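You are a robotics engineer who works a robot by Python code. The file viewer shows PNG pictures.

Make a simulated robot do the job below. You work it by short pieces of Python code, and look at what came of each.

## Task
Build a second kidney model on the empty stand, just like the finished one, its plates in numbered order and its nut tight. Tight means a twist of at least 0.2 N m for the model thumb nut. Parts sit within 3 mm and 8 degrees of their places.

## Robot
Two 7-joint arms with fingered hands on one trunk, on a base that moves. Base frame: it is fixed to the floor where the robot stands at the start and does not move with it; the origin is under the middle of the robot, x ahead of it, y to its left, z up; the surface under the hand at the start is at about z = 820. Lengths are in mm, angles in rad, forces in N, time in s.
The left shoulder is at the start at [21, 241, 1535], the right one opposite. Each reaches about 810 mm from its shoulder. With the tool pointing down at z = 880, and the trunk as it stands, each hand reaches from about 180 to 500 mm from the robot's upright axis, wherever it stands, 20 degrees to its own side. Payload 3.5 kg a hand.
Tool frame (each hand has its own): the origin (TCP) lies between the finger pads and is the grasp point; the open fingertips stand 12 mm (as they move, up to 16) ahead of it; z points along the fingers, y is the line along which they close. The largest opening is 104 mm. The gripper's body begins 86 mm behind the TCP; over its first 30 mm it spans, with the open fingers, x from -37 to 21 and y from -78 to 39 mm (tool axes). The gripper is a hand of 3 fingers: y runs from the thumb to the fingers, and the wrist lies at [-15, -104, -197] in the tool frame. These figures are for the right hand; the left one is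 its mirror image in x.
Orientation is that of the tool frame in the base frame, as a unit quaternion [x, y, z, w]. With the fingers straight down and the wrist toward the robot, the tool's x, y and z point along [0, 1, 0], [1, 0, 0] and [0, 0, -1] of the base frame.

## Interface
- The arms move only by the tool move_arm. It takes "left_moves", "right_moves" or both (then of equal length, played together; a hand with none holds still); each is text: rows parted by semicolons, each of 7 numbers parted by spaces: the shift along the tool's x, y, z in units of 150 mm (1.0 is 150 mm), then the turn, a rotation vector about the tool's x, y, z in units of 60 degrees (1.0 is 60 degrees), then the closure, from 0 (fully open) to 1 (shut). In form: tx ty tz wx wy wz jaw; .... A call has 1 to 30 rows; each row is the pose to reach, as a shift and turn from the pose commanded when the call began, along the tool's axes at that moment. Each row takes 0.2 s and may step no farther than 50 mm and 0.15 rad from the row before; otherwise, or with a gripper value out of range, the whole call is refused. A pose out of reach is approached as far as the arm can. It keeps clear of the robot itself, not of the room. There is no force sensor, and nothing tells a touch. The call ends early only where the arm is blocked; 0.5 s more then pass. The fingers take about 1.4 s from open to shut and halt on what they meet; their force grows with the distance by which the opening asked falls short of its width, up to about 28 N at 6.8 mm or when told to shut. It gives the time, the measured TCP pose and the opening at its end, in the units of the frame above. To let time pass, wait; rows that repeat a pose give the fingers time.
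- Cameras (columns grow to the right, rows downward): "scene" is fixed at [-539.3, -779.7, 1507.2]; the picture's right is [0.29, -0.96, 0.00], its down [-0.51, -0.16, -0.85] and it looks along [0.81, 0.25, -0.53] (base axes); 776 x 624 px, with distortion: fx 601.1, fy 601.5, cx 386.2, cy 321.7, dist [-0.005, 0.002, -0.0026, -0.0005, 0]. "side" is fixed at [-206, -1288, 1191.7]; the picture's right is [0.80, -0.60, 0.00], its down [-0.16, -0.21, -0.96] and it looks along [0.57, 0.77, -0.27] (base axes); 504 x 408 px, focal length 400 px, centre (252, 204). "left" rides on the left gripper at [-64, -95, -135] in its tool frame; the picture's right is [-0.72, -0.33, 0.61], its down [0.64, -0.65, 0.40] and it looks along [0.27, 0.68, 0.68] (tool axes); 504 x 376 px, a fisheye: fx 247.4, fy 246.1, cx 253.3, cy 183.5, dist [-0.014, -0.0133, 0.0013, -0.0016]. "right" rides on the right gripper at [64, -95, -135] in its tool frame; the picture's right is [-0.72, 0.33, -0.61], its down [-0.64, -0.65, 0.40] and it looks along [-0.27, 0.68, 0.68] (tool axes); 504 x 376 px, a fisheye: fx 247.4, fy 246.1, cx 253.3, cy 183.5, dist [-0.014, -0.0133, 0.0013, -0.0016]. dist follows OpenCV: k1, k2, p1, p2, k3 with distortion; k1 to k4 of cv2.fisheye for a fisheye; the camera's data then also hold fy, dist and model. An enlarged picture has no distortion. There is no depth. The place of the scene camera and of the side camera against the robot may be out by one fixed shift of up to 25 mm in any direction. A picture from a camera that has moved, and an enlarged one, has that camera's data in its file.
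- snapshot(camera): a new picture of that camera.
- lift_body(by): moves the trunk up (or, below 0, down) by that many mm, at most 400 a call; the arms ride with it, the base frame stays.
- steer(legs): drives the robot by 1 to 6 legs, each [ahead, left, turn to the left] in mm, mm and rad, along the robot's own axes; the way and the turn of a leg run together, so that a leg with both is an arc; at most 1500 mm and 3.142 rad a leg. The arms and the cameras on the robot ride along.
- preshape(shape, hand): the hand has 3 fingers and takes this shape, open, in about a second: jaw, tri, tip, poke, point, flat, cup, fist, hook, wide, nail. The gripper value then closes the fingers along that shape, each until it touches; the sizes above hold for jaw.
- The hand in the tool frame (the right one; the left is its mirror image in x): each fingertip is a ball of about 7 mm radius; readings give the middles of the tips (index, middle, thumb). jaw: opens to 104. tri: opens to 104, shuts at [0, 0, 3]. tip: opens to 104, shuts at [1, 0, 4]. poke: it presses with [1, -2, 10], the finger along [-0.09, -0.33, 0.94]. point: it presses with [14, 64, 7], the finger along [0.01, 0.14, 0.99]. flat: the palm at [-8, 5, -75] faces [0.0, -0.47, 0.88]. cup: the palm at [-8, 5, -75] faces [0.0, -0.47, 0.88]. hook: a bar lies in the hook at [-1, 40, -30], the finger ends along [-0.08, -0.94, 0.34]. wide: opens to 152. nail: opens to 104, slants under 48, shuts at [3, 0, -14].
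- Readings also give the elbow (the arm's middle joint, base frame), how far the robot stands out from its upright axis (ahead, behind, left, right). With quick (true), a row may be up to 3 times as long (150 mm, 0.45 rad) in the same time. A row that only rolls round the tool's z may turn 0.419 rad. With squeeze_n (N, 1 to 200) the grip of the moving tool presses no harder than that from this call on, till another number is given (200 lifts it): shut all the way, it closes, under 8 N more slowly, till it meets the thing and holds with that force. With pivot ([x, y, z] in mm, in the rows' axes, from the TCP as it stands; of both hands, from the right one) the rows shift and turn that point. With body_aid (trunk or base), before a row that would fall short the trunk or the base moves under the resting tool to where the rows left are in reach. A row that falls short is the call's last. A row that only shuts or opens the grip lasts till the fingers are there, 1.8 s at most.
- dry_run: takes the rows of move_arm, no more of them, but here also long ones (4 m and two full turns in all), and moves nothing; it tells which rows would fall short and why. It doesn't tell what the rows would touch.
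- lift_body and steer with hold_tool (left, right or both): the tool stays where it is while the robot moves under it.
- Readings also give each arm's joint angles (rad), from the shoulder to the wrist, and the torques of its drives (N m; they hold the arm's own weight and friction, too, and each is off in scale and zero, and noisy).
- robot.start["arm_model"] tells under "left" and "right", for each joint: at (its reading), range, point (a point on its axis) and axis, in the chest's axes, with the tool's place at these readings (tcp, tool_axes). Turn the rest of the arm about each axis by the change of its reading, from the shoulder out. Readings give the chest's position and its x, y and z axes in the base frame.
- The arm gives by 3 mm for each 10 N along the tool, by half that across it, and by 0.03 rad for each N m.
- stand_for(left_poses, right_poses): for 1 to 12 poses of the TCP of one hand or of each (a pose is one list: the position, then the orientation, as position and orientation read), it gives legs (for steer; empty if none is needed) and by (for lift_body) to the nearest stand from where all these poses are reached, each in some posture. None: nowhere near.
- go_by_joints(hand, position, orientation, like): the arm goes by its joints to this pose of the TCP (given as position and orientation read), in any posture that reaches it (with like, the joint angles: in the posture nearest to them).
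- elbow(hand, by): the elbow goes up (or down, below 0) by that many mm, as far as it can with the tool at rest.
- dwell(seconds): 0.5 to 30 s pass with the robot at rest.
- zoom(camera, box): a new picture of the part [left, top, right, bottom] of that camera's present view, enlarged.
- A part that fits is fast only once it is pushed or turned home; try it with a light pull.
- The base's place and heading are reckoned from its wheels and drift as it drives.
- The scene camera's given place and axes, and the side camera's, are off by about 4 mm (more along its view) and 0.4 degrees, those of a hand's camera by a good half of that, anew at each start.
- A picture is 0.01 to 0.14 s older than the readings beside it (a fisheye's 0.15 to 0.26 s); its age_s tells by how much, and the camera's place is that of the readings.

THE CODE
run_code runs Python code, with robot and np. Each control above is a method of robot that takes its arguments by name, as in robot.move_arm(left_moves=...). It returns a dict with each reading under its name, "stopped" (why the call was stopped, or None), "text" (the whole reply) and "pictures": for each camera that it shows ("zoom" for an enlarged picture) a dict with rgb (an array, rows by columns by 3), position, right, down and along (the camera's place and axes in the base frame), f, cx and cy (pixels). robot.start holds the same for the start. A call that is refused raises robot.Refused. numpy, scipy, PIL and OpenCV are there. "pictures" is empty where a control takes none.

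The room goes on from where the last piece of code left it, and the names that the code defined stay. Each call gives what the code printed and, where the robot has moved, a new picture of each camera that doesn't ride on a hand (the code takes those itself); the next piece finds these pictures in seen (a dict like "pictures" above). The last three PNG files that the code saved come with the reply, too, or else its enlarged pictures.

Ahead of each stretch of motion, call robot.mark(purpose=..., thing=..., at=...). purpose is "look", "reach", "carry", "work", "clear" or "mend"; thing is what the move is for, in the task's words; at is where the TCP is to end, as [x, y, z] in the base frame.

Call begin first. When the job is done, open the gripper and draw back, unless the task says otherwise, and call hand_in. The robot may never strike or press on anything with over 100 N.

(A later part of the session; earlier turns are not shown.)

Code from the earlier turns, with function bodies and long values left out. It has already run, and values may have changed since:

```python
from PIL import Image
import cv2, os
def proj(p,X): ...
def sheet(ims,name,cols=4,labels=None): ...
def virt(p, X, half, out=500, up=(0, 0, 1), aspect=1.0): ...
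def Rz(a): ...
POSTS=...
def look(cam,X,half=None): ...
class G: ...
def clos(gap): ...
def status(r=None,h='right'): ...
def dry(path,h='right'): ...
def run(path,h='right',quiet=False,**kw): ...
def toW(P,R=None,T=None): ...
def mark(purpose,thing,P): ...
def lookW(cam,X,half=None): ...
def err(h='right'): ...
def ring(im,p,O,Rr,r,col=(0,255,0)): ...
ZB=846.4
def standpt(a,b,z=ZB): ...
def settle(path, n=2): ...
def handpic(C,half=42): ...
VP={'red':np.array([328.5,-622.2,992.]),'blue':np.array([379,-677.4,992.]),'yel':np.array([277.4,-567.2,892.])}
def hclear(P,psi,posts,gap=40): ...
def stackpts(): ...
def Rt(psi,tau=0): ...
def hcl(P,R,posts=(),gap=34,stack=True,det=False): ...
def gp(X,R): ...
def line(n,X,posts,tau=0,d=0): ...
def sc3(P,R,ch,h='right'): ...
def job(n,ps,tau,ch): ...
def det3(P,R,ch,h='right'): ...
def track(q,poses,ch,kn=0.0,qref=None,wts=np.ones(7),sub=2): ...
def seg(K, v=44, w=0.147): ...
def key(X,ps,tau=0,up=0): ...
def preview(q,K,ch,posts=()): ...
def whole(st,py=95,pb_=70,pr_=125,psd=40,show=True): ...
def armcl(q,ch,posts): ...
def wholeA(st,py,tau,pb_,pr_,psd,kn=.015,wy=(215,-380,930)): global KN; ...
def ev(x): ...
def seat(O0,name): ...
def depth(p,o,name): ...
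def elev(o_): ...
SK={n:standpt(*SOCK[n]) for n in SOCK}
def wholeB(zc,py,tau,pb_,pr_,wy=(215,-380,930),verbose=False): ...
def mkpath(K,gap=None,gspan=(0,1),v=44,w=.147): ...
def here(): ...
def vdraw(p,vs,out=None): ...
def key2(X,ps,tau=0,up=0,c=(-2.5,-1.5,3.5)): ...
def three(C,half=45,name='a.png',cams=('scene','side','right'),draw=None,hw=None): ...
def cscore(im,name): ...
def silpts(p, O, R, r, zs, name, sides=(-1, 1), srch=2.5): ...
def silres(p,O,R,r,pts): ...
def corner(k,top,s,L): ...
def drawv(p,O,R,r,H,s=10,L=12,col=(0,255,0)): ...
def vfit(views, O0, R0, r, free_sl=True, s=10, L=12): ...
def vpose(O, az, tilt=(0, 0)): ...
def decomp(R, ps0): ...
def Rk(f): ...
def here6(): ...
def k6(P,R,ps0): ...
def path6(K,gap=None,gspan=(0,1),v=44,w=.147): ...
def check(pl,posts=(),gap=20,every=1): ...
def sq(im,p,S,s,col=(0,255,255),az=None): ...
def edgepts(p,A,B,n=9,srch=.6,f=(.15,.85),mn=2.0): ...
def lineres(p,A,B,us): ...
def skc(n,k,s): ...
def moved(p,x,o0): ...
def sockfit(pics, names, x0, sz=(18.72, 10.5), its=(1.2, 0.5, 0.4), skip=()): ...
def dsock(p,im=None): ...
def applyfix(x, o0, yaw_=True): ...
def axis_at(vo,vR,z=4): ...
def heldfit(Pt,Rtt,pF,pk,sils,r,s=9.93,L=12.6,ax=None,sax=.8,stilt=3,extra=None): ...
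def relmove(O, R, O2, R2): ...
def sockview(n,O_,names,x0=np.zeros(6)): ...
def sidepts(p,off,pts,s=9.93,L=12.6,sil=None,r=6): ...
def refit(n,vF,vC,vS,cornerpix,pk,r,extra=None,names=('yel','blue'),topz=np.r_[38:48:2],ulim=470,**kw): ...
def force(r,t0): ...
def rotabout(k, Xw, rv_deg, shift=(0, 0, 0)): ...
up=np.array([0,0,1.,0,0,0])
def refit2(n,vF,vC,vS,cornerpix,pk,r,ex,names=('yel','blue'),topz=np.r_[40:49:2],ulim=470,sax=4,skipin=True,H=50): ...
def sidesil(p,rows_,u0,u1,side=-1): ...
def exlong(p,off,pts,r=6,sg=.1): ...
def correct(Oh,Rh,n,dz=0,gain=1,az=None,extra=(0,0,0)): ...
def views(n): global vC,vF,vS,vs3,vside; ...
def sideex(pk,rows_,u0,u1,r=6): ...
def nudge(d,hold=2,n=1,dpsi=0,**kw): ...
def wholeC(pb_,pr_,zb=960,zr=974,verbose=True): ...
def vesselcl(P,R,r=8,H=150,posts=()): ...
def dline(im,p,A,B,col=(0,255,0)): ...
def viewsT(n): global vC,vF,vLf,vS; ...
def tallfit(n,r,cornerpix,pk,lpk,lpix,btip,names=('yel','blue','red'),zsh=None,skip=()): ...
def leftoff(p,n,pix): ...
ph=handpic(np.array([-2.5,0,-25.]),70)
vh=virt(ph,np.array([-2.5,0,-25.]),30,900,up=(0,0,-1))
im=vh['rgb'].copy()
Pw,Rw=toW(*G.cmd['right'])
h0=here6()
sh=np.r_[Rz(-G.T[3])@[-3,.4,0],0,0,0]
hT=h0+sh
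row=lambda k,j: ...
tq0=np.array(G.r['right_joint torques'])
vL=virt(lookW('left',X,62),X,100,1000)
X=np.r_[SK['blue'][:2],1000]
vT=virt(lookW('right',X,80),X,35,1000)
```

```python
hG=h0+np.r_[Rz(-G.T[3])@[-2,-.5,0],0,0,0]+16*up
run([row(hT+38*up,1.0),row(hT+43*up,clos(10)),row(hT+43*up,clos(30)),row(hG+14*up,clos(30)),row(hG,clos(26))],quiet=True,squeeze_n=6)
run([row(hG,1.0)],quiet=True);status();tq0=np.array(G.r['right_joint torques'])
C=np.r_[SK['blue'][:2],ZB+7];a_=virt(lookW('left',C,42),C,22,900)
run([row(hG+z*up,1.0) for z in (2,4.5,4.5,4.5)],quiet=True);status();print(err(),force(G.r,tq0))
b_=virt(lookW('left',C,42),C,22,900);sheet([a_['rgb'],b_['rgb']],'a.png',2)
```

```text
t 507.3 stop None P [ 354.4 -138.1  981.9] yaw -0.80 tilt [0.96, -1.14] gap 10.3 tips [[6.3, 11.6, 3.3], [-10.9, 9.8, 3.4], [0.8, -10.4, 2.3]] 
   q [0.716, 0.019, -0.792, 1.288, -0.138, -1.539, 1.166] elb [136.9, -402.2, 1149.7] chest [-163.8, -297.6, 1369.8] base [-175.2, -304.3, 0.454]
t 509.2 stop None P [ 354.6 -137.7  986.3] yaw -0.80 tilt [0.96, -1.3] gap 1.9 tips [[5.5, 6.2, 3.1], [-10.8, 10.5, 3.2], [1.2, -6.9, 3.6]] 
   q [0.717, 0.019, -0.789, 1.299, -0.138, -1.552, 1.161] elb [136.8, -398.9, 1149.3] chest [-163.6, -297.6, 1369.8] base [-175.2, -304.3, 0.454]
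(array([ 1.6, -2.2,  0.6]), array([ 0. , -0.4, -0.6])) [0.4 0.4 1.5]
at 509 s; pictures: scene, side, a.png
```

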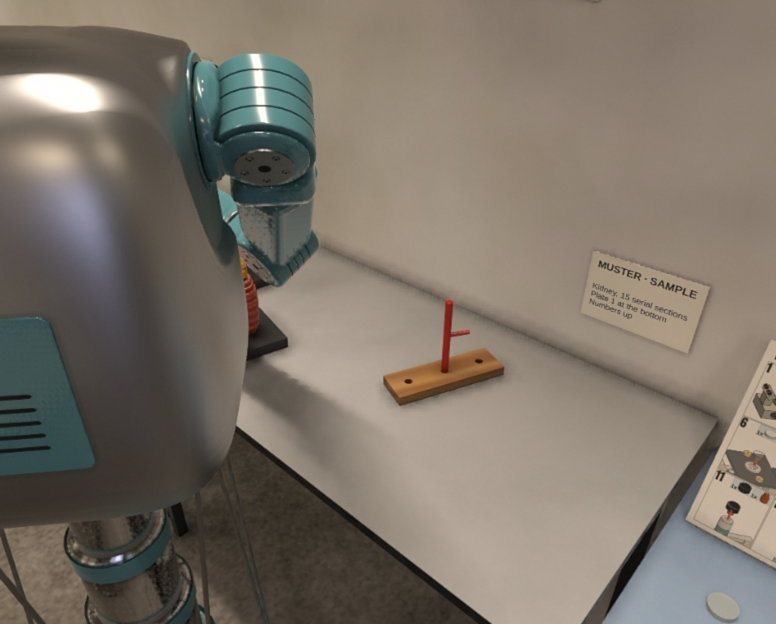

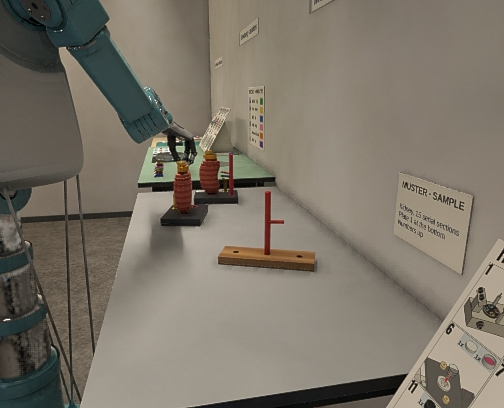

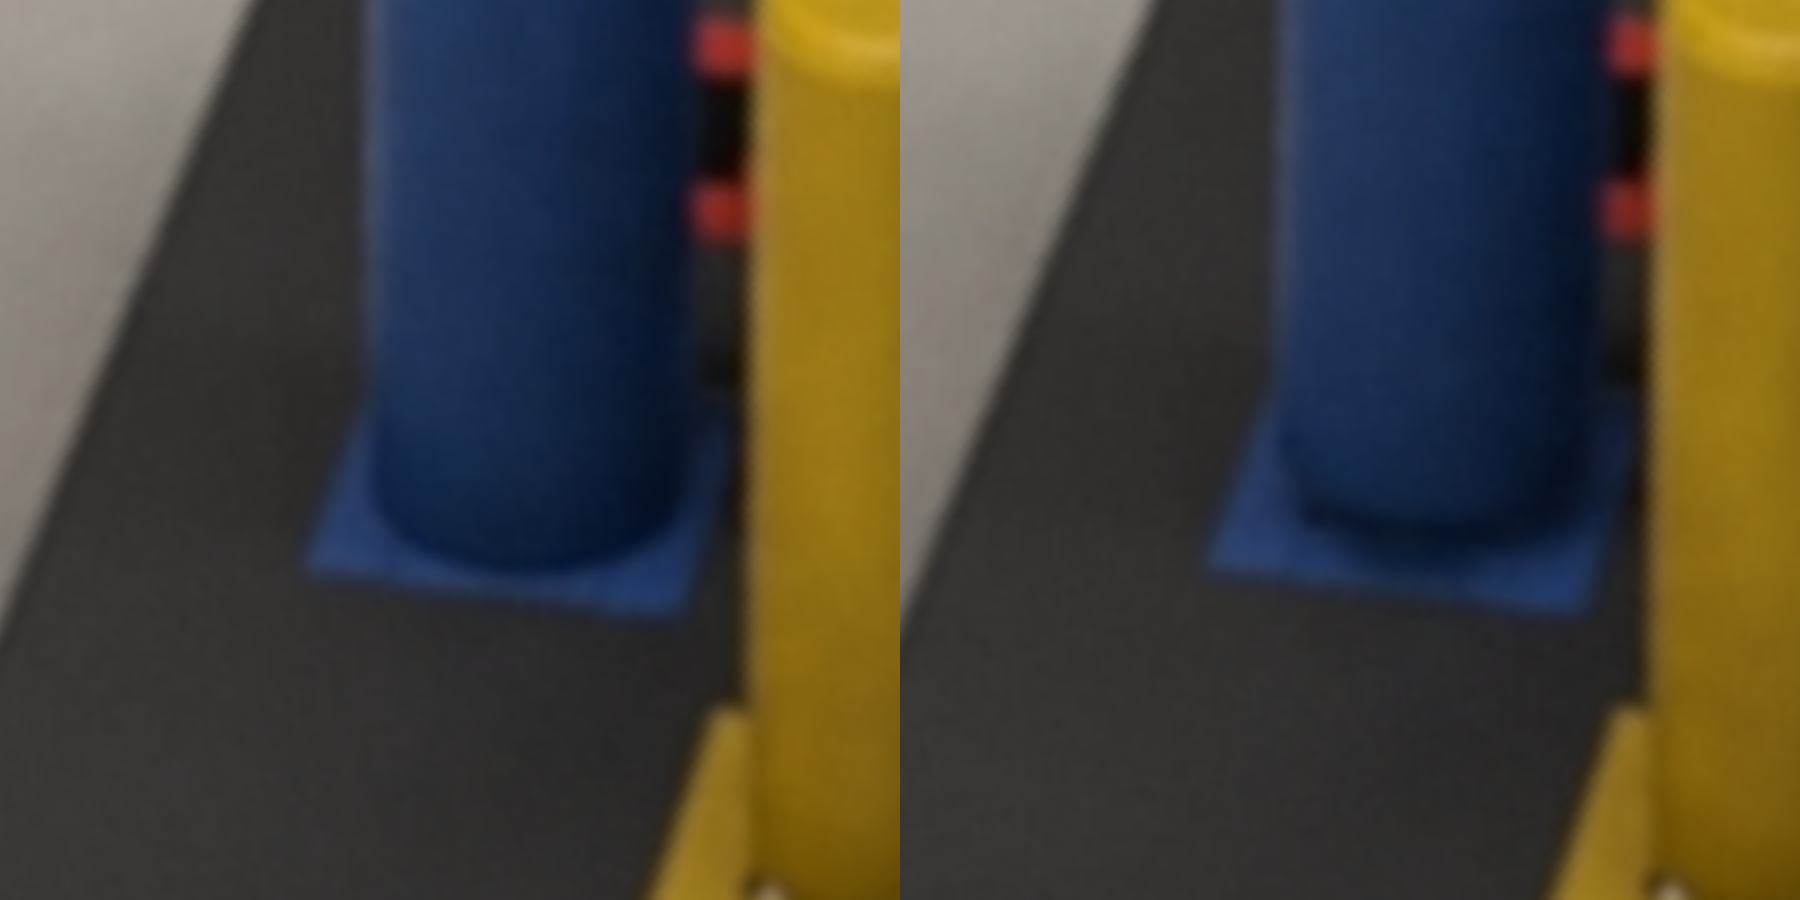

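```python
ph=handpic(np.array([-2.5,0,5.]),80);vh=virt(ph,np.array([-2.5,0,10.]),35,900,up=(0,0,-1));im=vh['rgb'].copy()
for x_ in (-2.5,-10.7): 
    for z_ in (30,45): ring(im,vh,np.array([x_,.5 if x_>-5 else -2.3,z_]),np.eye(3),8,(0,255,0) if x_>-5 else (0,255,255))
X=np.r_[SK['blue'][:2],975];vL=virt(lookW('left',X,42),X,50,900)
sheet([im,vL['rgb']],'a.png',2)
```

```text
at 509 s; pictures: a.png
```

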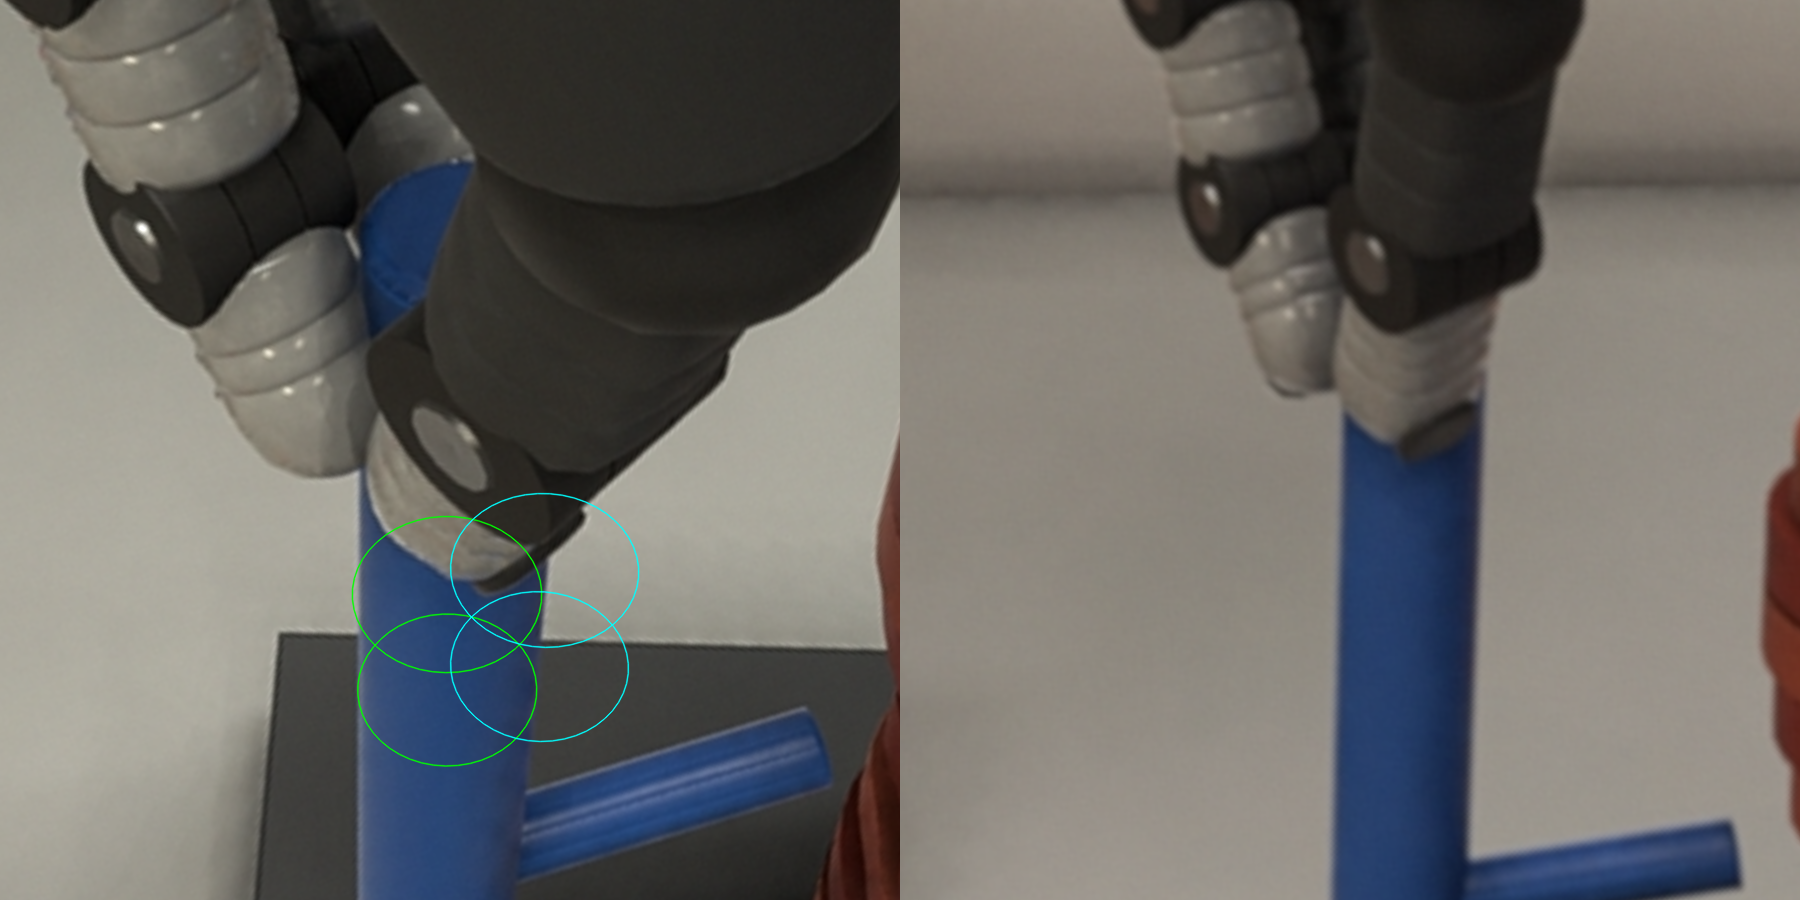

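```python
mark('clear','blue vessel',(hG+35*up)[:3])
run([row(hG+1.5*up,1.0),row(hG-.5*up,1.0),row(hG-.5*up,clos(30))],quiet=True);status()
PR=122;dR=np.array([4.0,-2.5,0]);Xr=np.r_[VP['red'][:2],970]+dR
h0=here6();kr=np.r_[key2(Xr,PR,0,42,(-2.0,.5,3.5)),0]
K=[h0,h0+[0,0,34,0,0,0],np.r_[366,-190,1050,12,0,0],np.r_[366,-330,1056,50,0,0],np.r_[340,-560,1042,108,0,0],kr+[0,3,10,-1,0,0],kr]
pl=path6(K,gap=40,gspan=(.3,.8),v=44);check(pl,[POSTS['red'],POSTS['blueS']],gap=32)
```

```text
t 511.1 stop None P [ 354.6 -137.4  982.4] yaw -0.80 tilt [0.8, -1.3] gap 30.1 tips [[5.8, 22.6, 3.7], [-11.4, 22.0, 4.8], [-0.5, -22.9, 3.0]] 
   q [0.714, 0.017, -0.791, 1.285, -0.14, -1.539, 1.166] elb [137.7, -405.1, 1148.4] chest [-163.7, -297.6, 1369.8] base [-175.2, -304.3, 0.454]
[ 353. -136. 1017.] psi -0 err 0 lim 0.37 arm [162.  65.] hand 17 [0.74, 0.02, -0.77, 1.37, -0.12, -1.64, 1.11]
[ 362. -166. 1042.] psi 6 err 0 lim 0.35 arm [179.  84.] hand 39 [0.72, 0.14, -0.71, 1.56, -0.01, -1.65, 0.97]
[ 366. -200. 1051.] psi 14 err 0 lim 0.39 arm [192. 103.] hand 37 [0.67, 0.27, -0.65, 1.71, 0.12, -1.62, 0.82]
[ 366. -227. 1053.] psi 22 err 0 lim 0.44 arm [175. 118.] hand 44 [0.62, 0.38, -0.61, 1.8, 0.24, -1.56, 0.7]
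[ 366. -254. 1054.] psi 29 err 0 lim 0.51 arm [167. 133.] hand 60 [0.58, 0.48, -0.56, 1.87, 0.37, -1.5, 0.58]
[ 366. -280. 1055.] psi 36 err 0 lim 0.58 arm [166. 148.] hand 76 [0.54, 0.58, -0.51, 1.91, 0.51, -1.42, 0.45]
[ 366. -306. 1056.] psi 43 err 0 lim 0.59 arm [174. 162.] hand 90 [0.5, 0.68, -0.46, 1.93, 0.67, -1.34, 0.3]
[ 366. -333. 1056.] psi 51 err 0 lim 0.59 arm [185. 176.] hand 107 [0.45, 0.79, -0.41, 1.92, 0.84, -1.27, 0.14]
[ 365. -360. 1056.] psi 58 err 0 lim 0.61 arm [198. 189.] hand 128 [0.41, 0.88, -0.37, 1.9, 1.02, -1.2, -0.05]
[ 363. -389. 1055.] psi 65 err 0 lim 0.65 arm [209. 200.] hand 150 [0.36, 0.97, -0.33, 1.87, 1.2, -1.15, -0.26]
[ 360. -417. 1054.] psi 72 err 0 lim 0.69 arm [208. 209.] hand 170 [0.31, 1.05, -0.29, 1.82, 1.38, -1.13, -0.49]
[ 356. -446. 1052.] psi 80 err 0 lim 0.75 arm [187. 215.] hand 142 [0.26, 1.11, -0.25, 1.77, 1.54, -1.15, -0.72]
[ 352. -475. 1050.] psi 87 err 0 lim 0.80 arm [167. 220.] hand 115 [0.22, 1.15, -0.21, 1.7, 1.67, -1.2, -0.95]
[ 348. -504. 1048.] psi 94 err 0 lim 0.73 arm [148. 222.] hand 89 [0.18, 1.18, -0.18, 1.62, 1.77, -1.28, -1.16]
[ 343. -533. 1045.] psi 101 err 0 lim 0.63 arm [130. 224.] hand 66 [0.17, 1.2, -0.16, 1.54, 1.83, -1.38, -1.36]
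[ 340. -562. 1042.] psi 109 err 0 lim 0.52 arm [112. 225.] hand 48 [0.17, 1.21, -0.16, 1.45, 1.86, -1.49, -1.54]
[ 335. -596. 1034.] psi 116 err 0 lim 0.40 arm [ 94. 226.] hand 35 [0.2, 1.21, -0.18, 1.34, 1.86, -1.6, -1.75]
[ 334. -616. 1013.] psi 122 err 0 lim 0.33 arm [ 82. 222.] hand 15 [0.25, 1.17, -0.22, 1.22, 1.81, -1.67, -1.92]
every row is in reach
right fingertips at the last pose, as now bent (base frame): [[315.0, -602.0, 1009.0], [330.0, -593.0, 1009.0], [344.0, -637.0, 1011.0]]
at 511 s; pictures: scene, side
```

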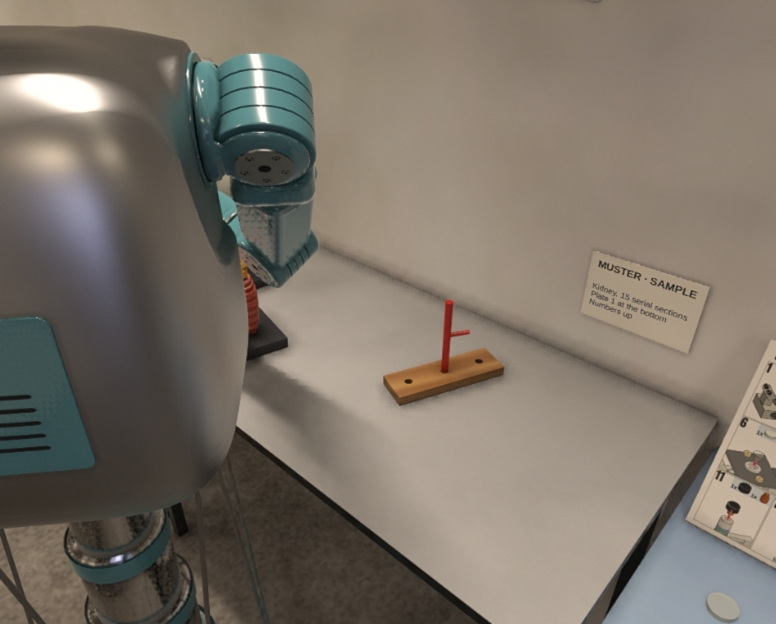

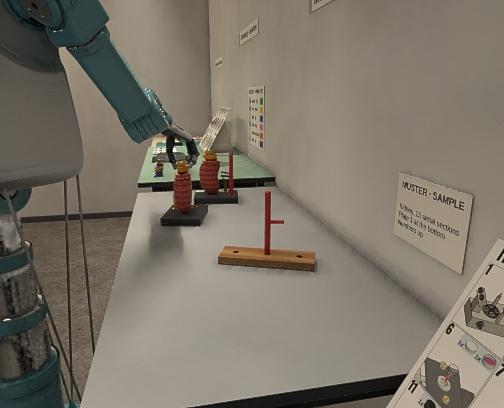

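```python
K=[h0+38*up,np.r_[357,-152,1044,4,0,0],np.r_[366,-210,1054,16,0,0],np.r_[366,-330,1056,50,0,0],np.r_[340,-560,1042,108,0,0],kr+[0,3,10,-1,0,0],kr]
pl=[row(h0+15*up,G.jaw['right']),row(h0+38*up,G.jaw['right'])]+path6(K,gap=40,gspan=(.3,.8),v=44);t=dry(pl);assert t.startswith('every'),t
mark('reach','red vessel',key2(Xr,PR)[:3]);run(settle(pl,1),quiet=True);status();print(err())
RK=[(np.r_[VP['red'][:2],842]+dR,VP['red']+dR,7)]
X=VP['red']+dR-[0,0,10];v1=virt(lookW('right',X,70),X,35,700)
X2=np.r_[X[:2],860];v2=virt(lookW('right',X2,42),X2,35,700)
Pm,Rm=toW(*G.cmd['right']);T=Pm+np.array(G.r['right_fingertips'])@Rm.T-dR;ims=[vdraw(v1,RK),vdraw(v2,RK)]
for cam in ('scene','side'):
    vv_=virt(look(cam,X+[0,0,20]),X+[0,0,20],45,700);im=vdraw(vv_,[(np.r_[VP['red'][:2],842],VP['red'],7)])
    for t in T:
        u=proj(vv_,t);rr=6.5*vv_['f']/((t-vv_['position'])@vv_['along']);cv2.circle(im,tuple((u*16).astype(int)),int(rr*16),(0,255,0),1,cv2.LINE_AA,4)
    ims.append(im)
sheet(ims,'a.png',2)
X=standpt(45,10,925);vL=virt(lookW('left',X,62),X,95,1000);Image.fromarray(vL['rgb']).save('b.png')
```

```text
t 515.9 stop None P [ 331.  -616.2 1013.6] yaw 121.68 tilt [0.58, 0.05] gap 39.8 tips [[5.8, 27.0, 3.8], [-11.2, 27.3, 4.1], [0.5, -27.5, 2.5]] 
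   q [0.222, 1.204, -0.244, 1.25, 1.85, -1.63, -1.92] elb [126.5, -733.1, 1261.2] chest [-164.1, -298.7, 1370.0] base [-175.2, -304.3, 0.454]
(array([-2.8,  0. ,  0.4]), array([ 0. , -0.6, -0.3]))
at 516 s; pictures: scene, side, a.png, b.png
```

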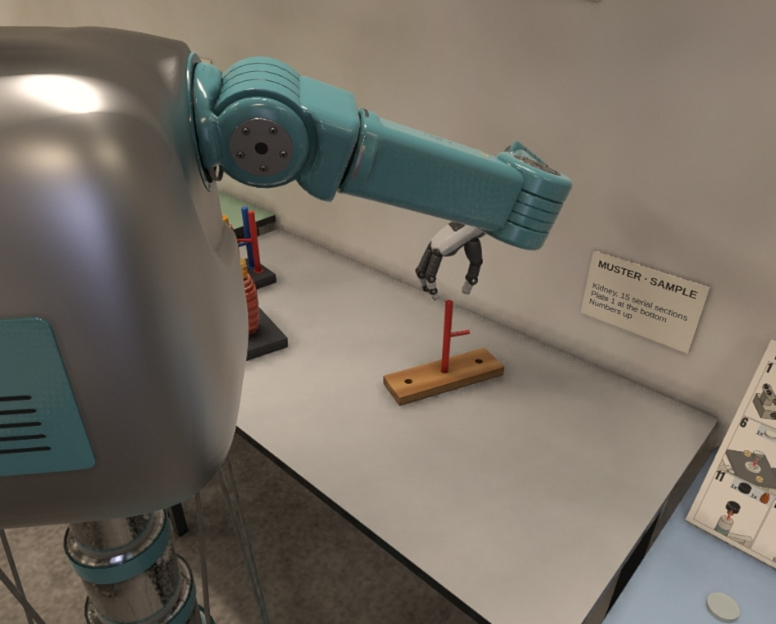

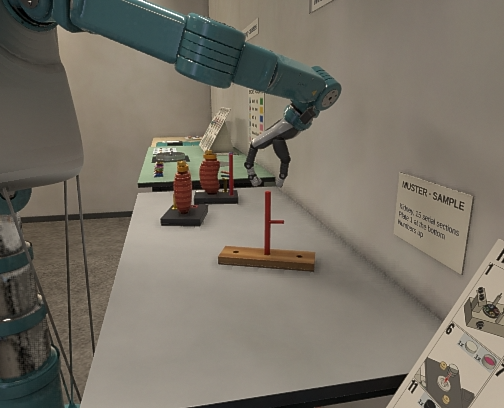

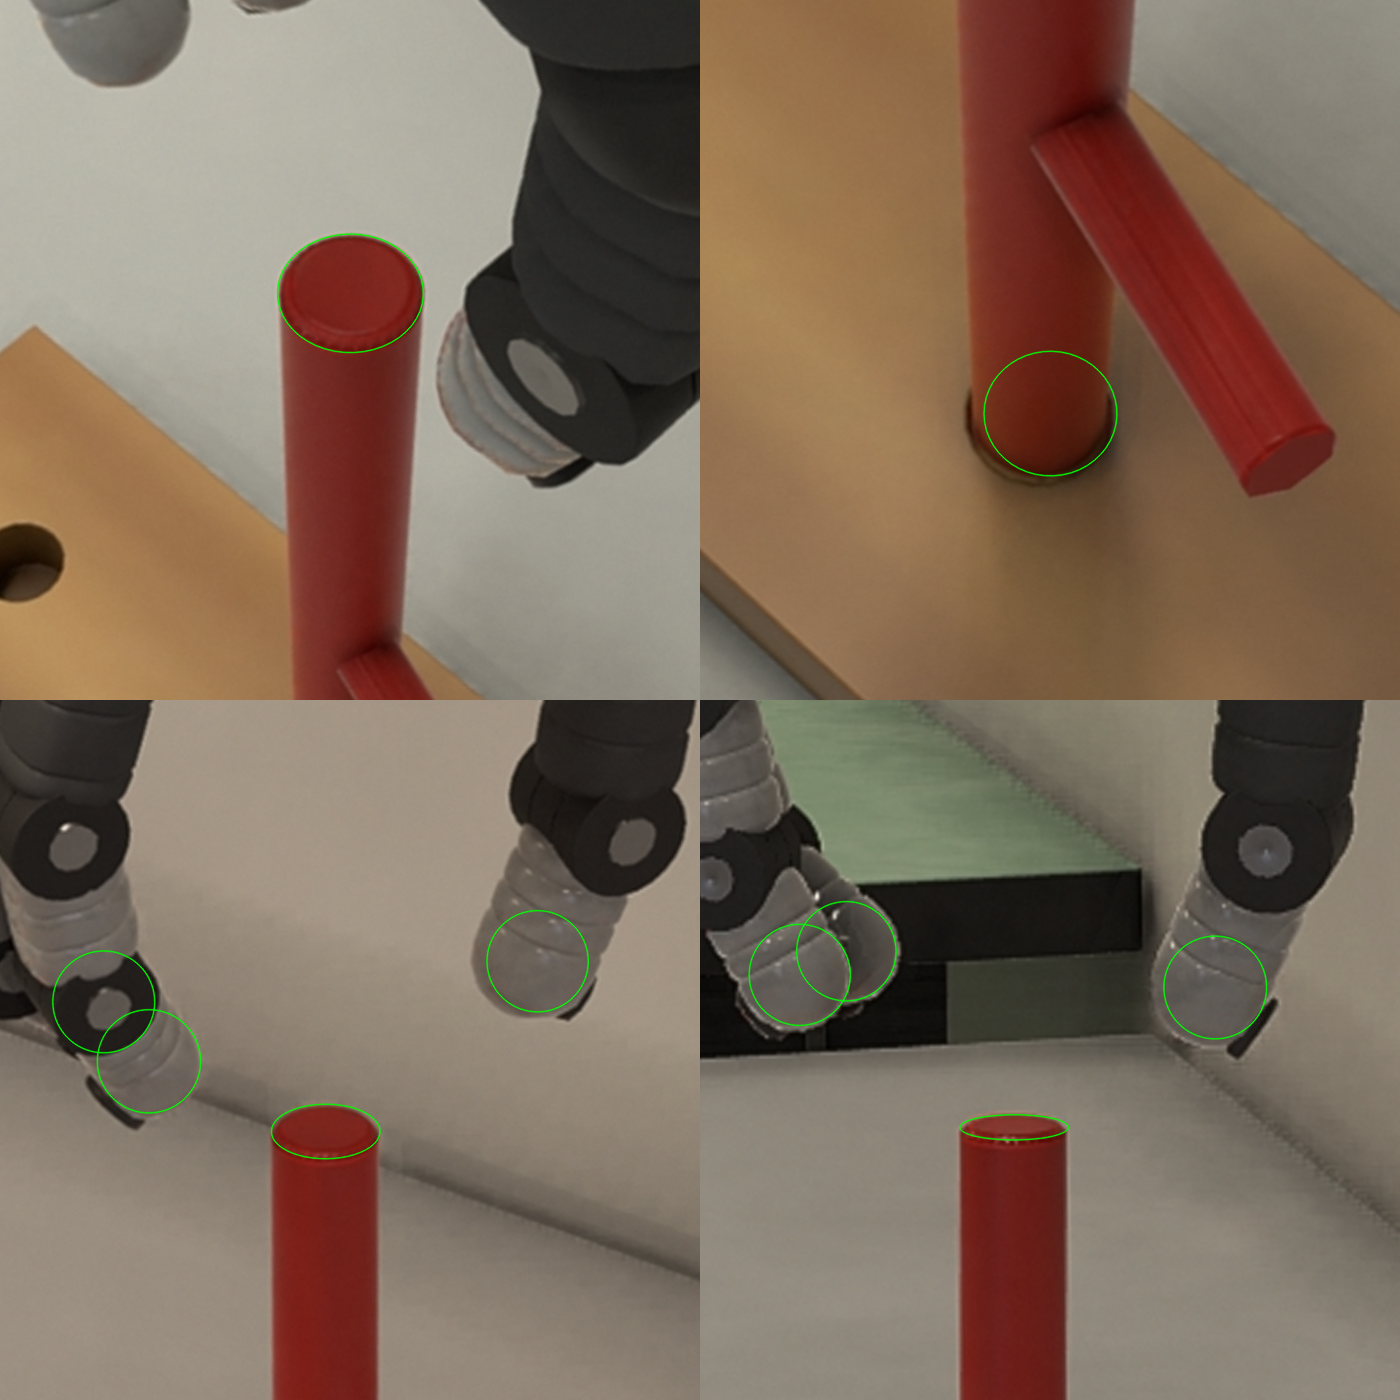

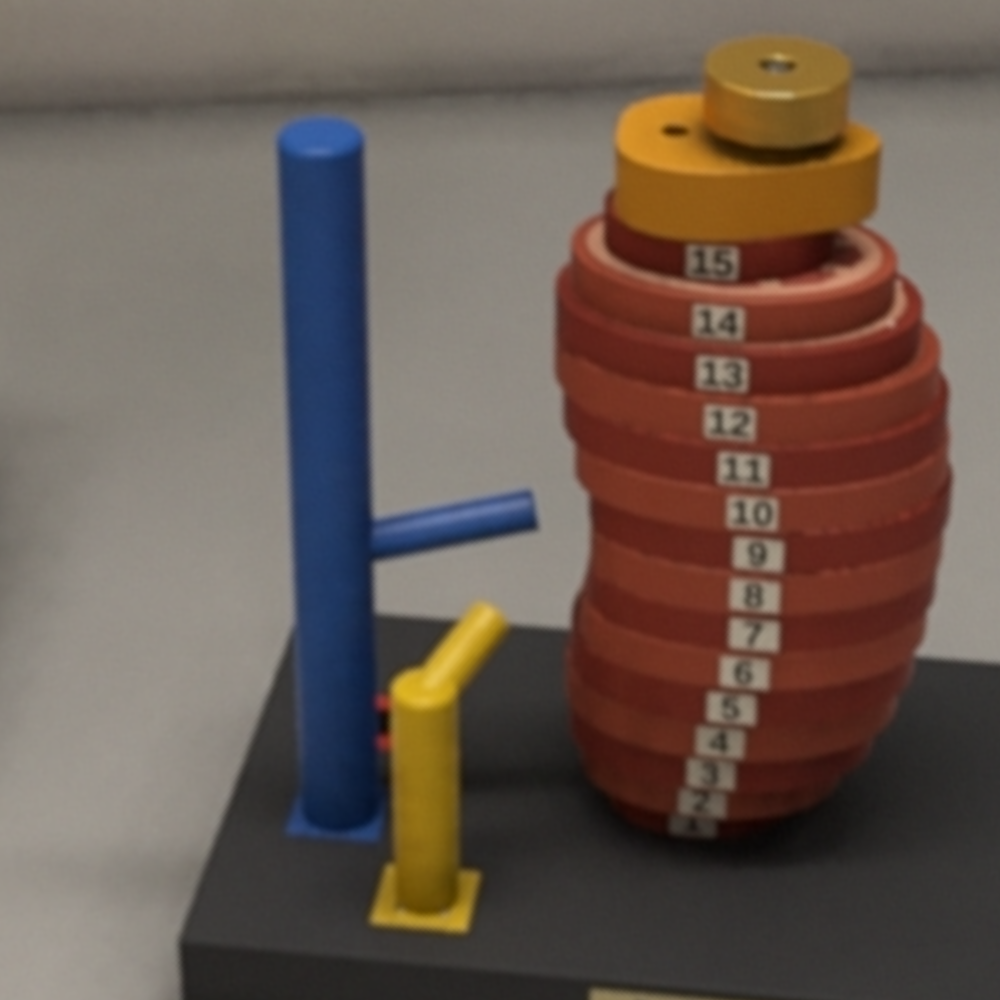

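```python
k0=np.r_[key2(Xr,PR,0,0,(-2.0,.3,3.5)),0]
pl=path6([here6(),k0+[0,0,26,0,0,0],k0],gap=24,gspan=(.4,1),v=16);print(len(pl),dry(pl))
run(pl+[(pl[-1][0],pl[-1][1],clos(4.0),pl[-1][3])],squeeze_n=12);print(err())
V3=three(Xr-dR+[0,0,5],half=40)
```

```text
4 every row is in reach
right fingertips at the last pose, as now bent (base frame): [[313.0, -597.0, 967.0], [327.0, -588.0, 967.0], [346.0, -640.0, 969.0]]
t 518.8 stop None P [ 332.  -616.5  971.3] yaw 121.69 tilt [0.36, -0.02] gap 7.7 tips [[5.6, 8.8, 3.8], [-11.2, 9.3, 4.1], [1.5, -12.3, 2.8]] 
   q [0.251, 1.119, -0.29, 1.145, 1.777, -1.602, -1.997] elb [128.7, -720.7, 1240.7] chest [-164.0, -298.7, 1369.9] base [-175.2, -304.3, 0.454]
(array([-1.7, -0.4,  0.1]), array([-0. , -0.4, -0.3]))
at 519 s; pictures: scene, side, a.png
```

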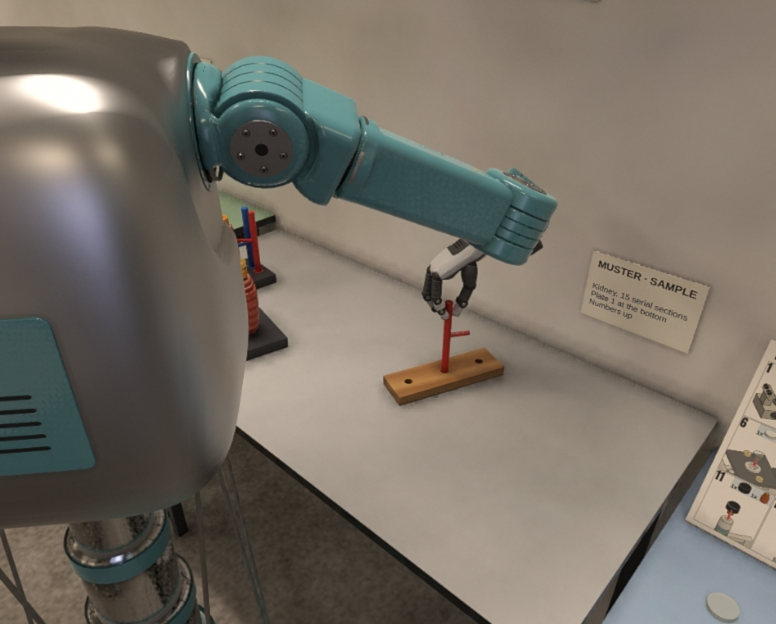

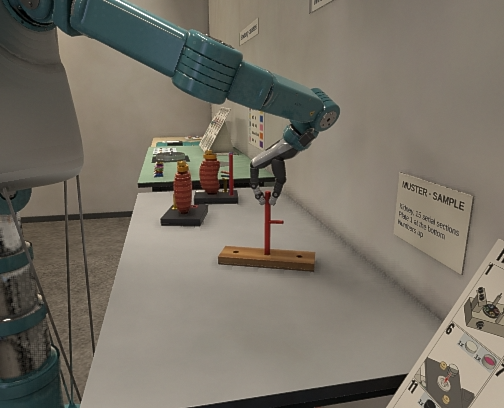

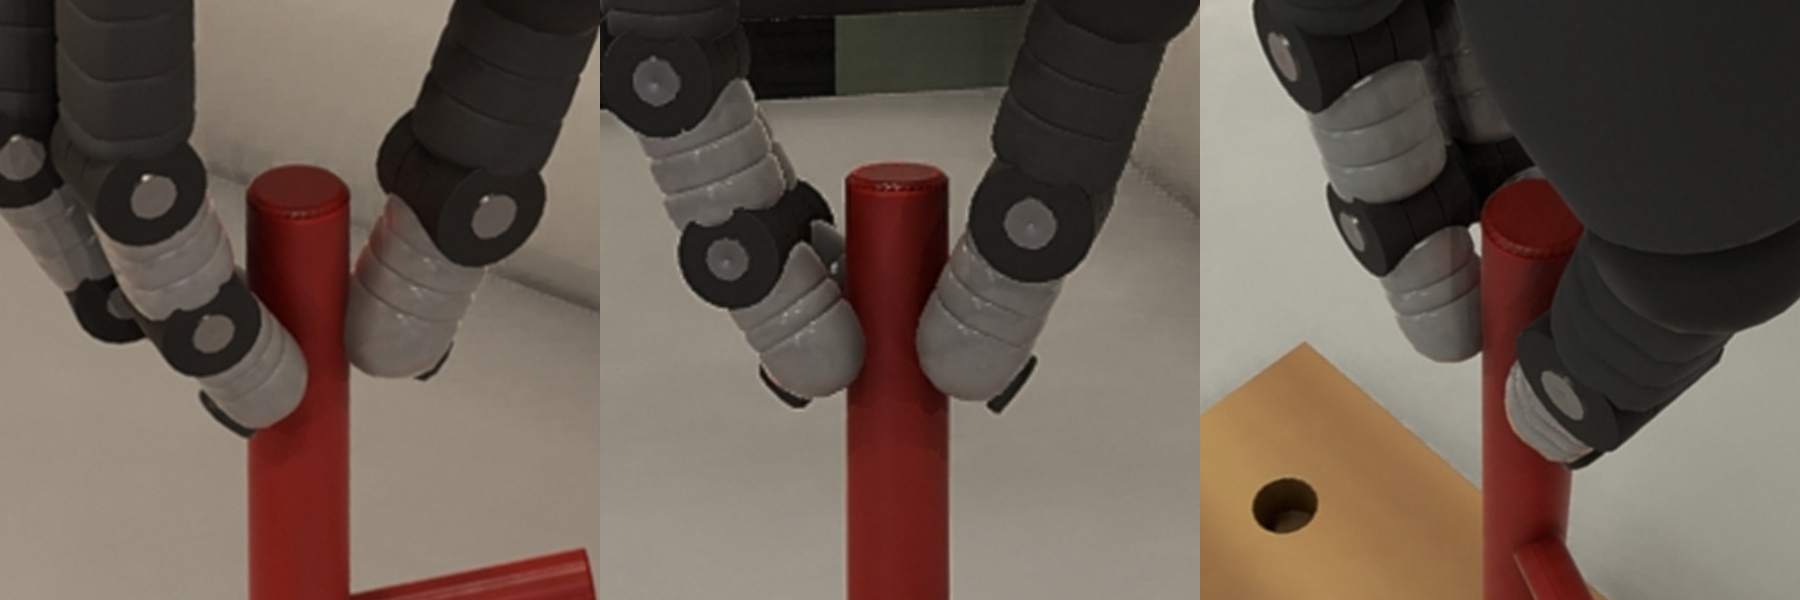

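```python
h0=here6();pl=path6([h0,h0+14*up,h0+42*up],v=11)
mark('carry','red vessel',key2(np.r_[SK['red'][:2],974],PR-79)[:3]);run(settle(pl,1));print(err())
C=np.array([328.5,-622.2,879.]);V3=three(C,half=16,hw=42)
Cm=C+[0,0,75];VB=[virt(lookW(cam,Cm,75 if cam!='side' else 55),Cm,95,1200) for cam in ('scene','side')]+[virt(lookW('right',Cm-[0,0,20],90),Cm-[0,0,20],70,1200)]
sheet([VB[0]['rgb'][:,400:1000],VB[1]['rgb'][:,400:1000],VB[2]['rgb'][:,400:1000]],'b.png',3)
```

```text
t 520.3 stop None P [ 331.7 -616.6 1014. ] yaw 121.69 tilt [0.36, -0.02] gap 7.8 tips [[5.9, 8.8, 2.5], [-11.2, 9.3, 4.1], [1.5, -12.3, 2.8]] 
   q [0.215, 1.203, -0.23, 1.253, 1.843, -1.634, -1.915] elb [122.7, -736.8, 1259.9] chest [-164.0, -298.7, 1369.9] base [-175.2, -304.3, 0.454]
(array([-2. , -0.5,  0.8]), array([-0. , -0.4, -0.3]))
at 520 s; pictures: scene, side, a.png, b.png
```

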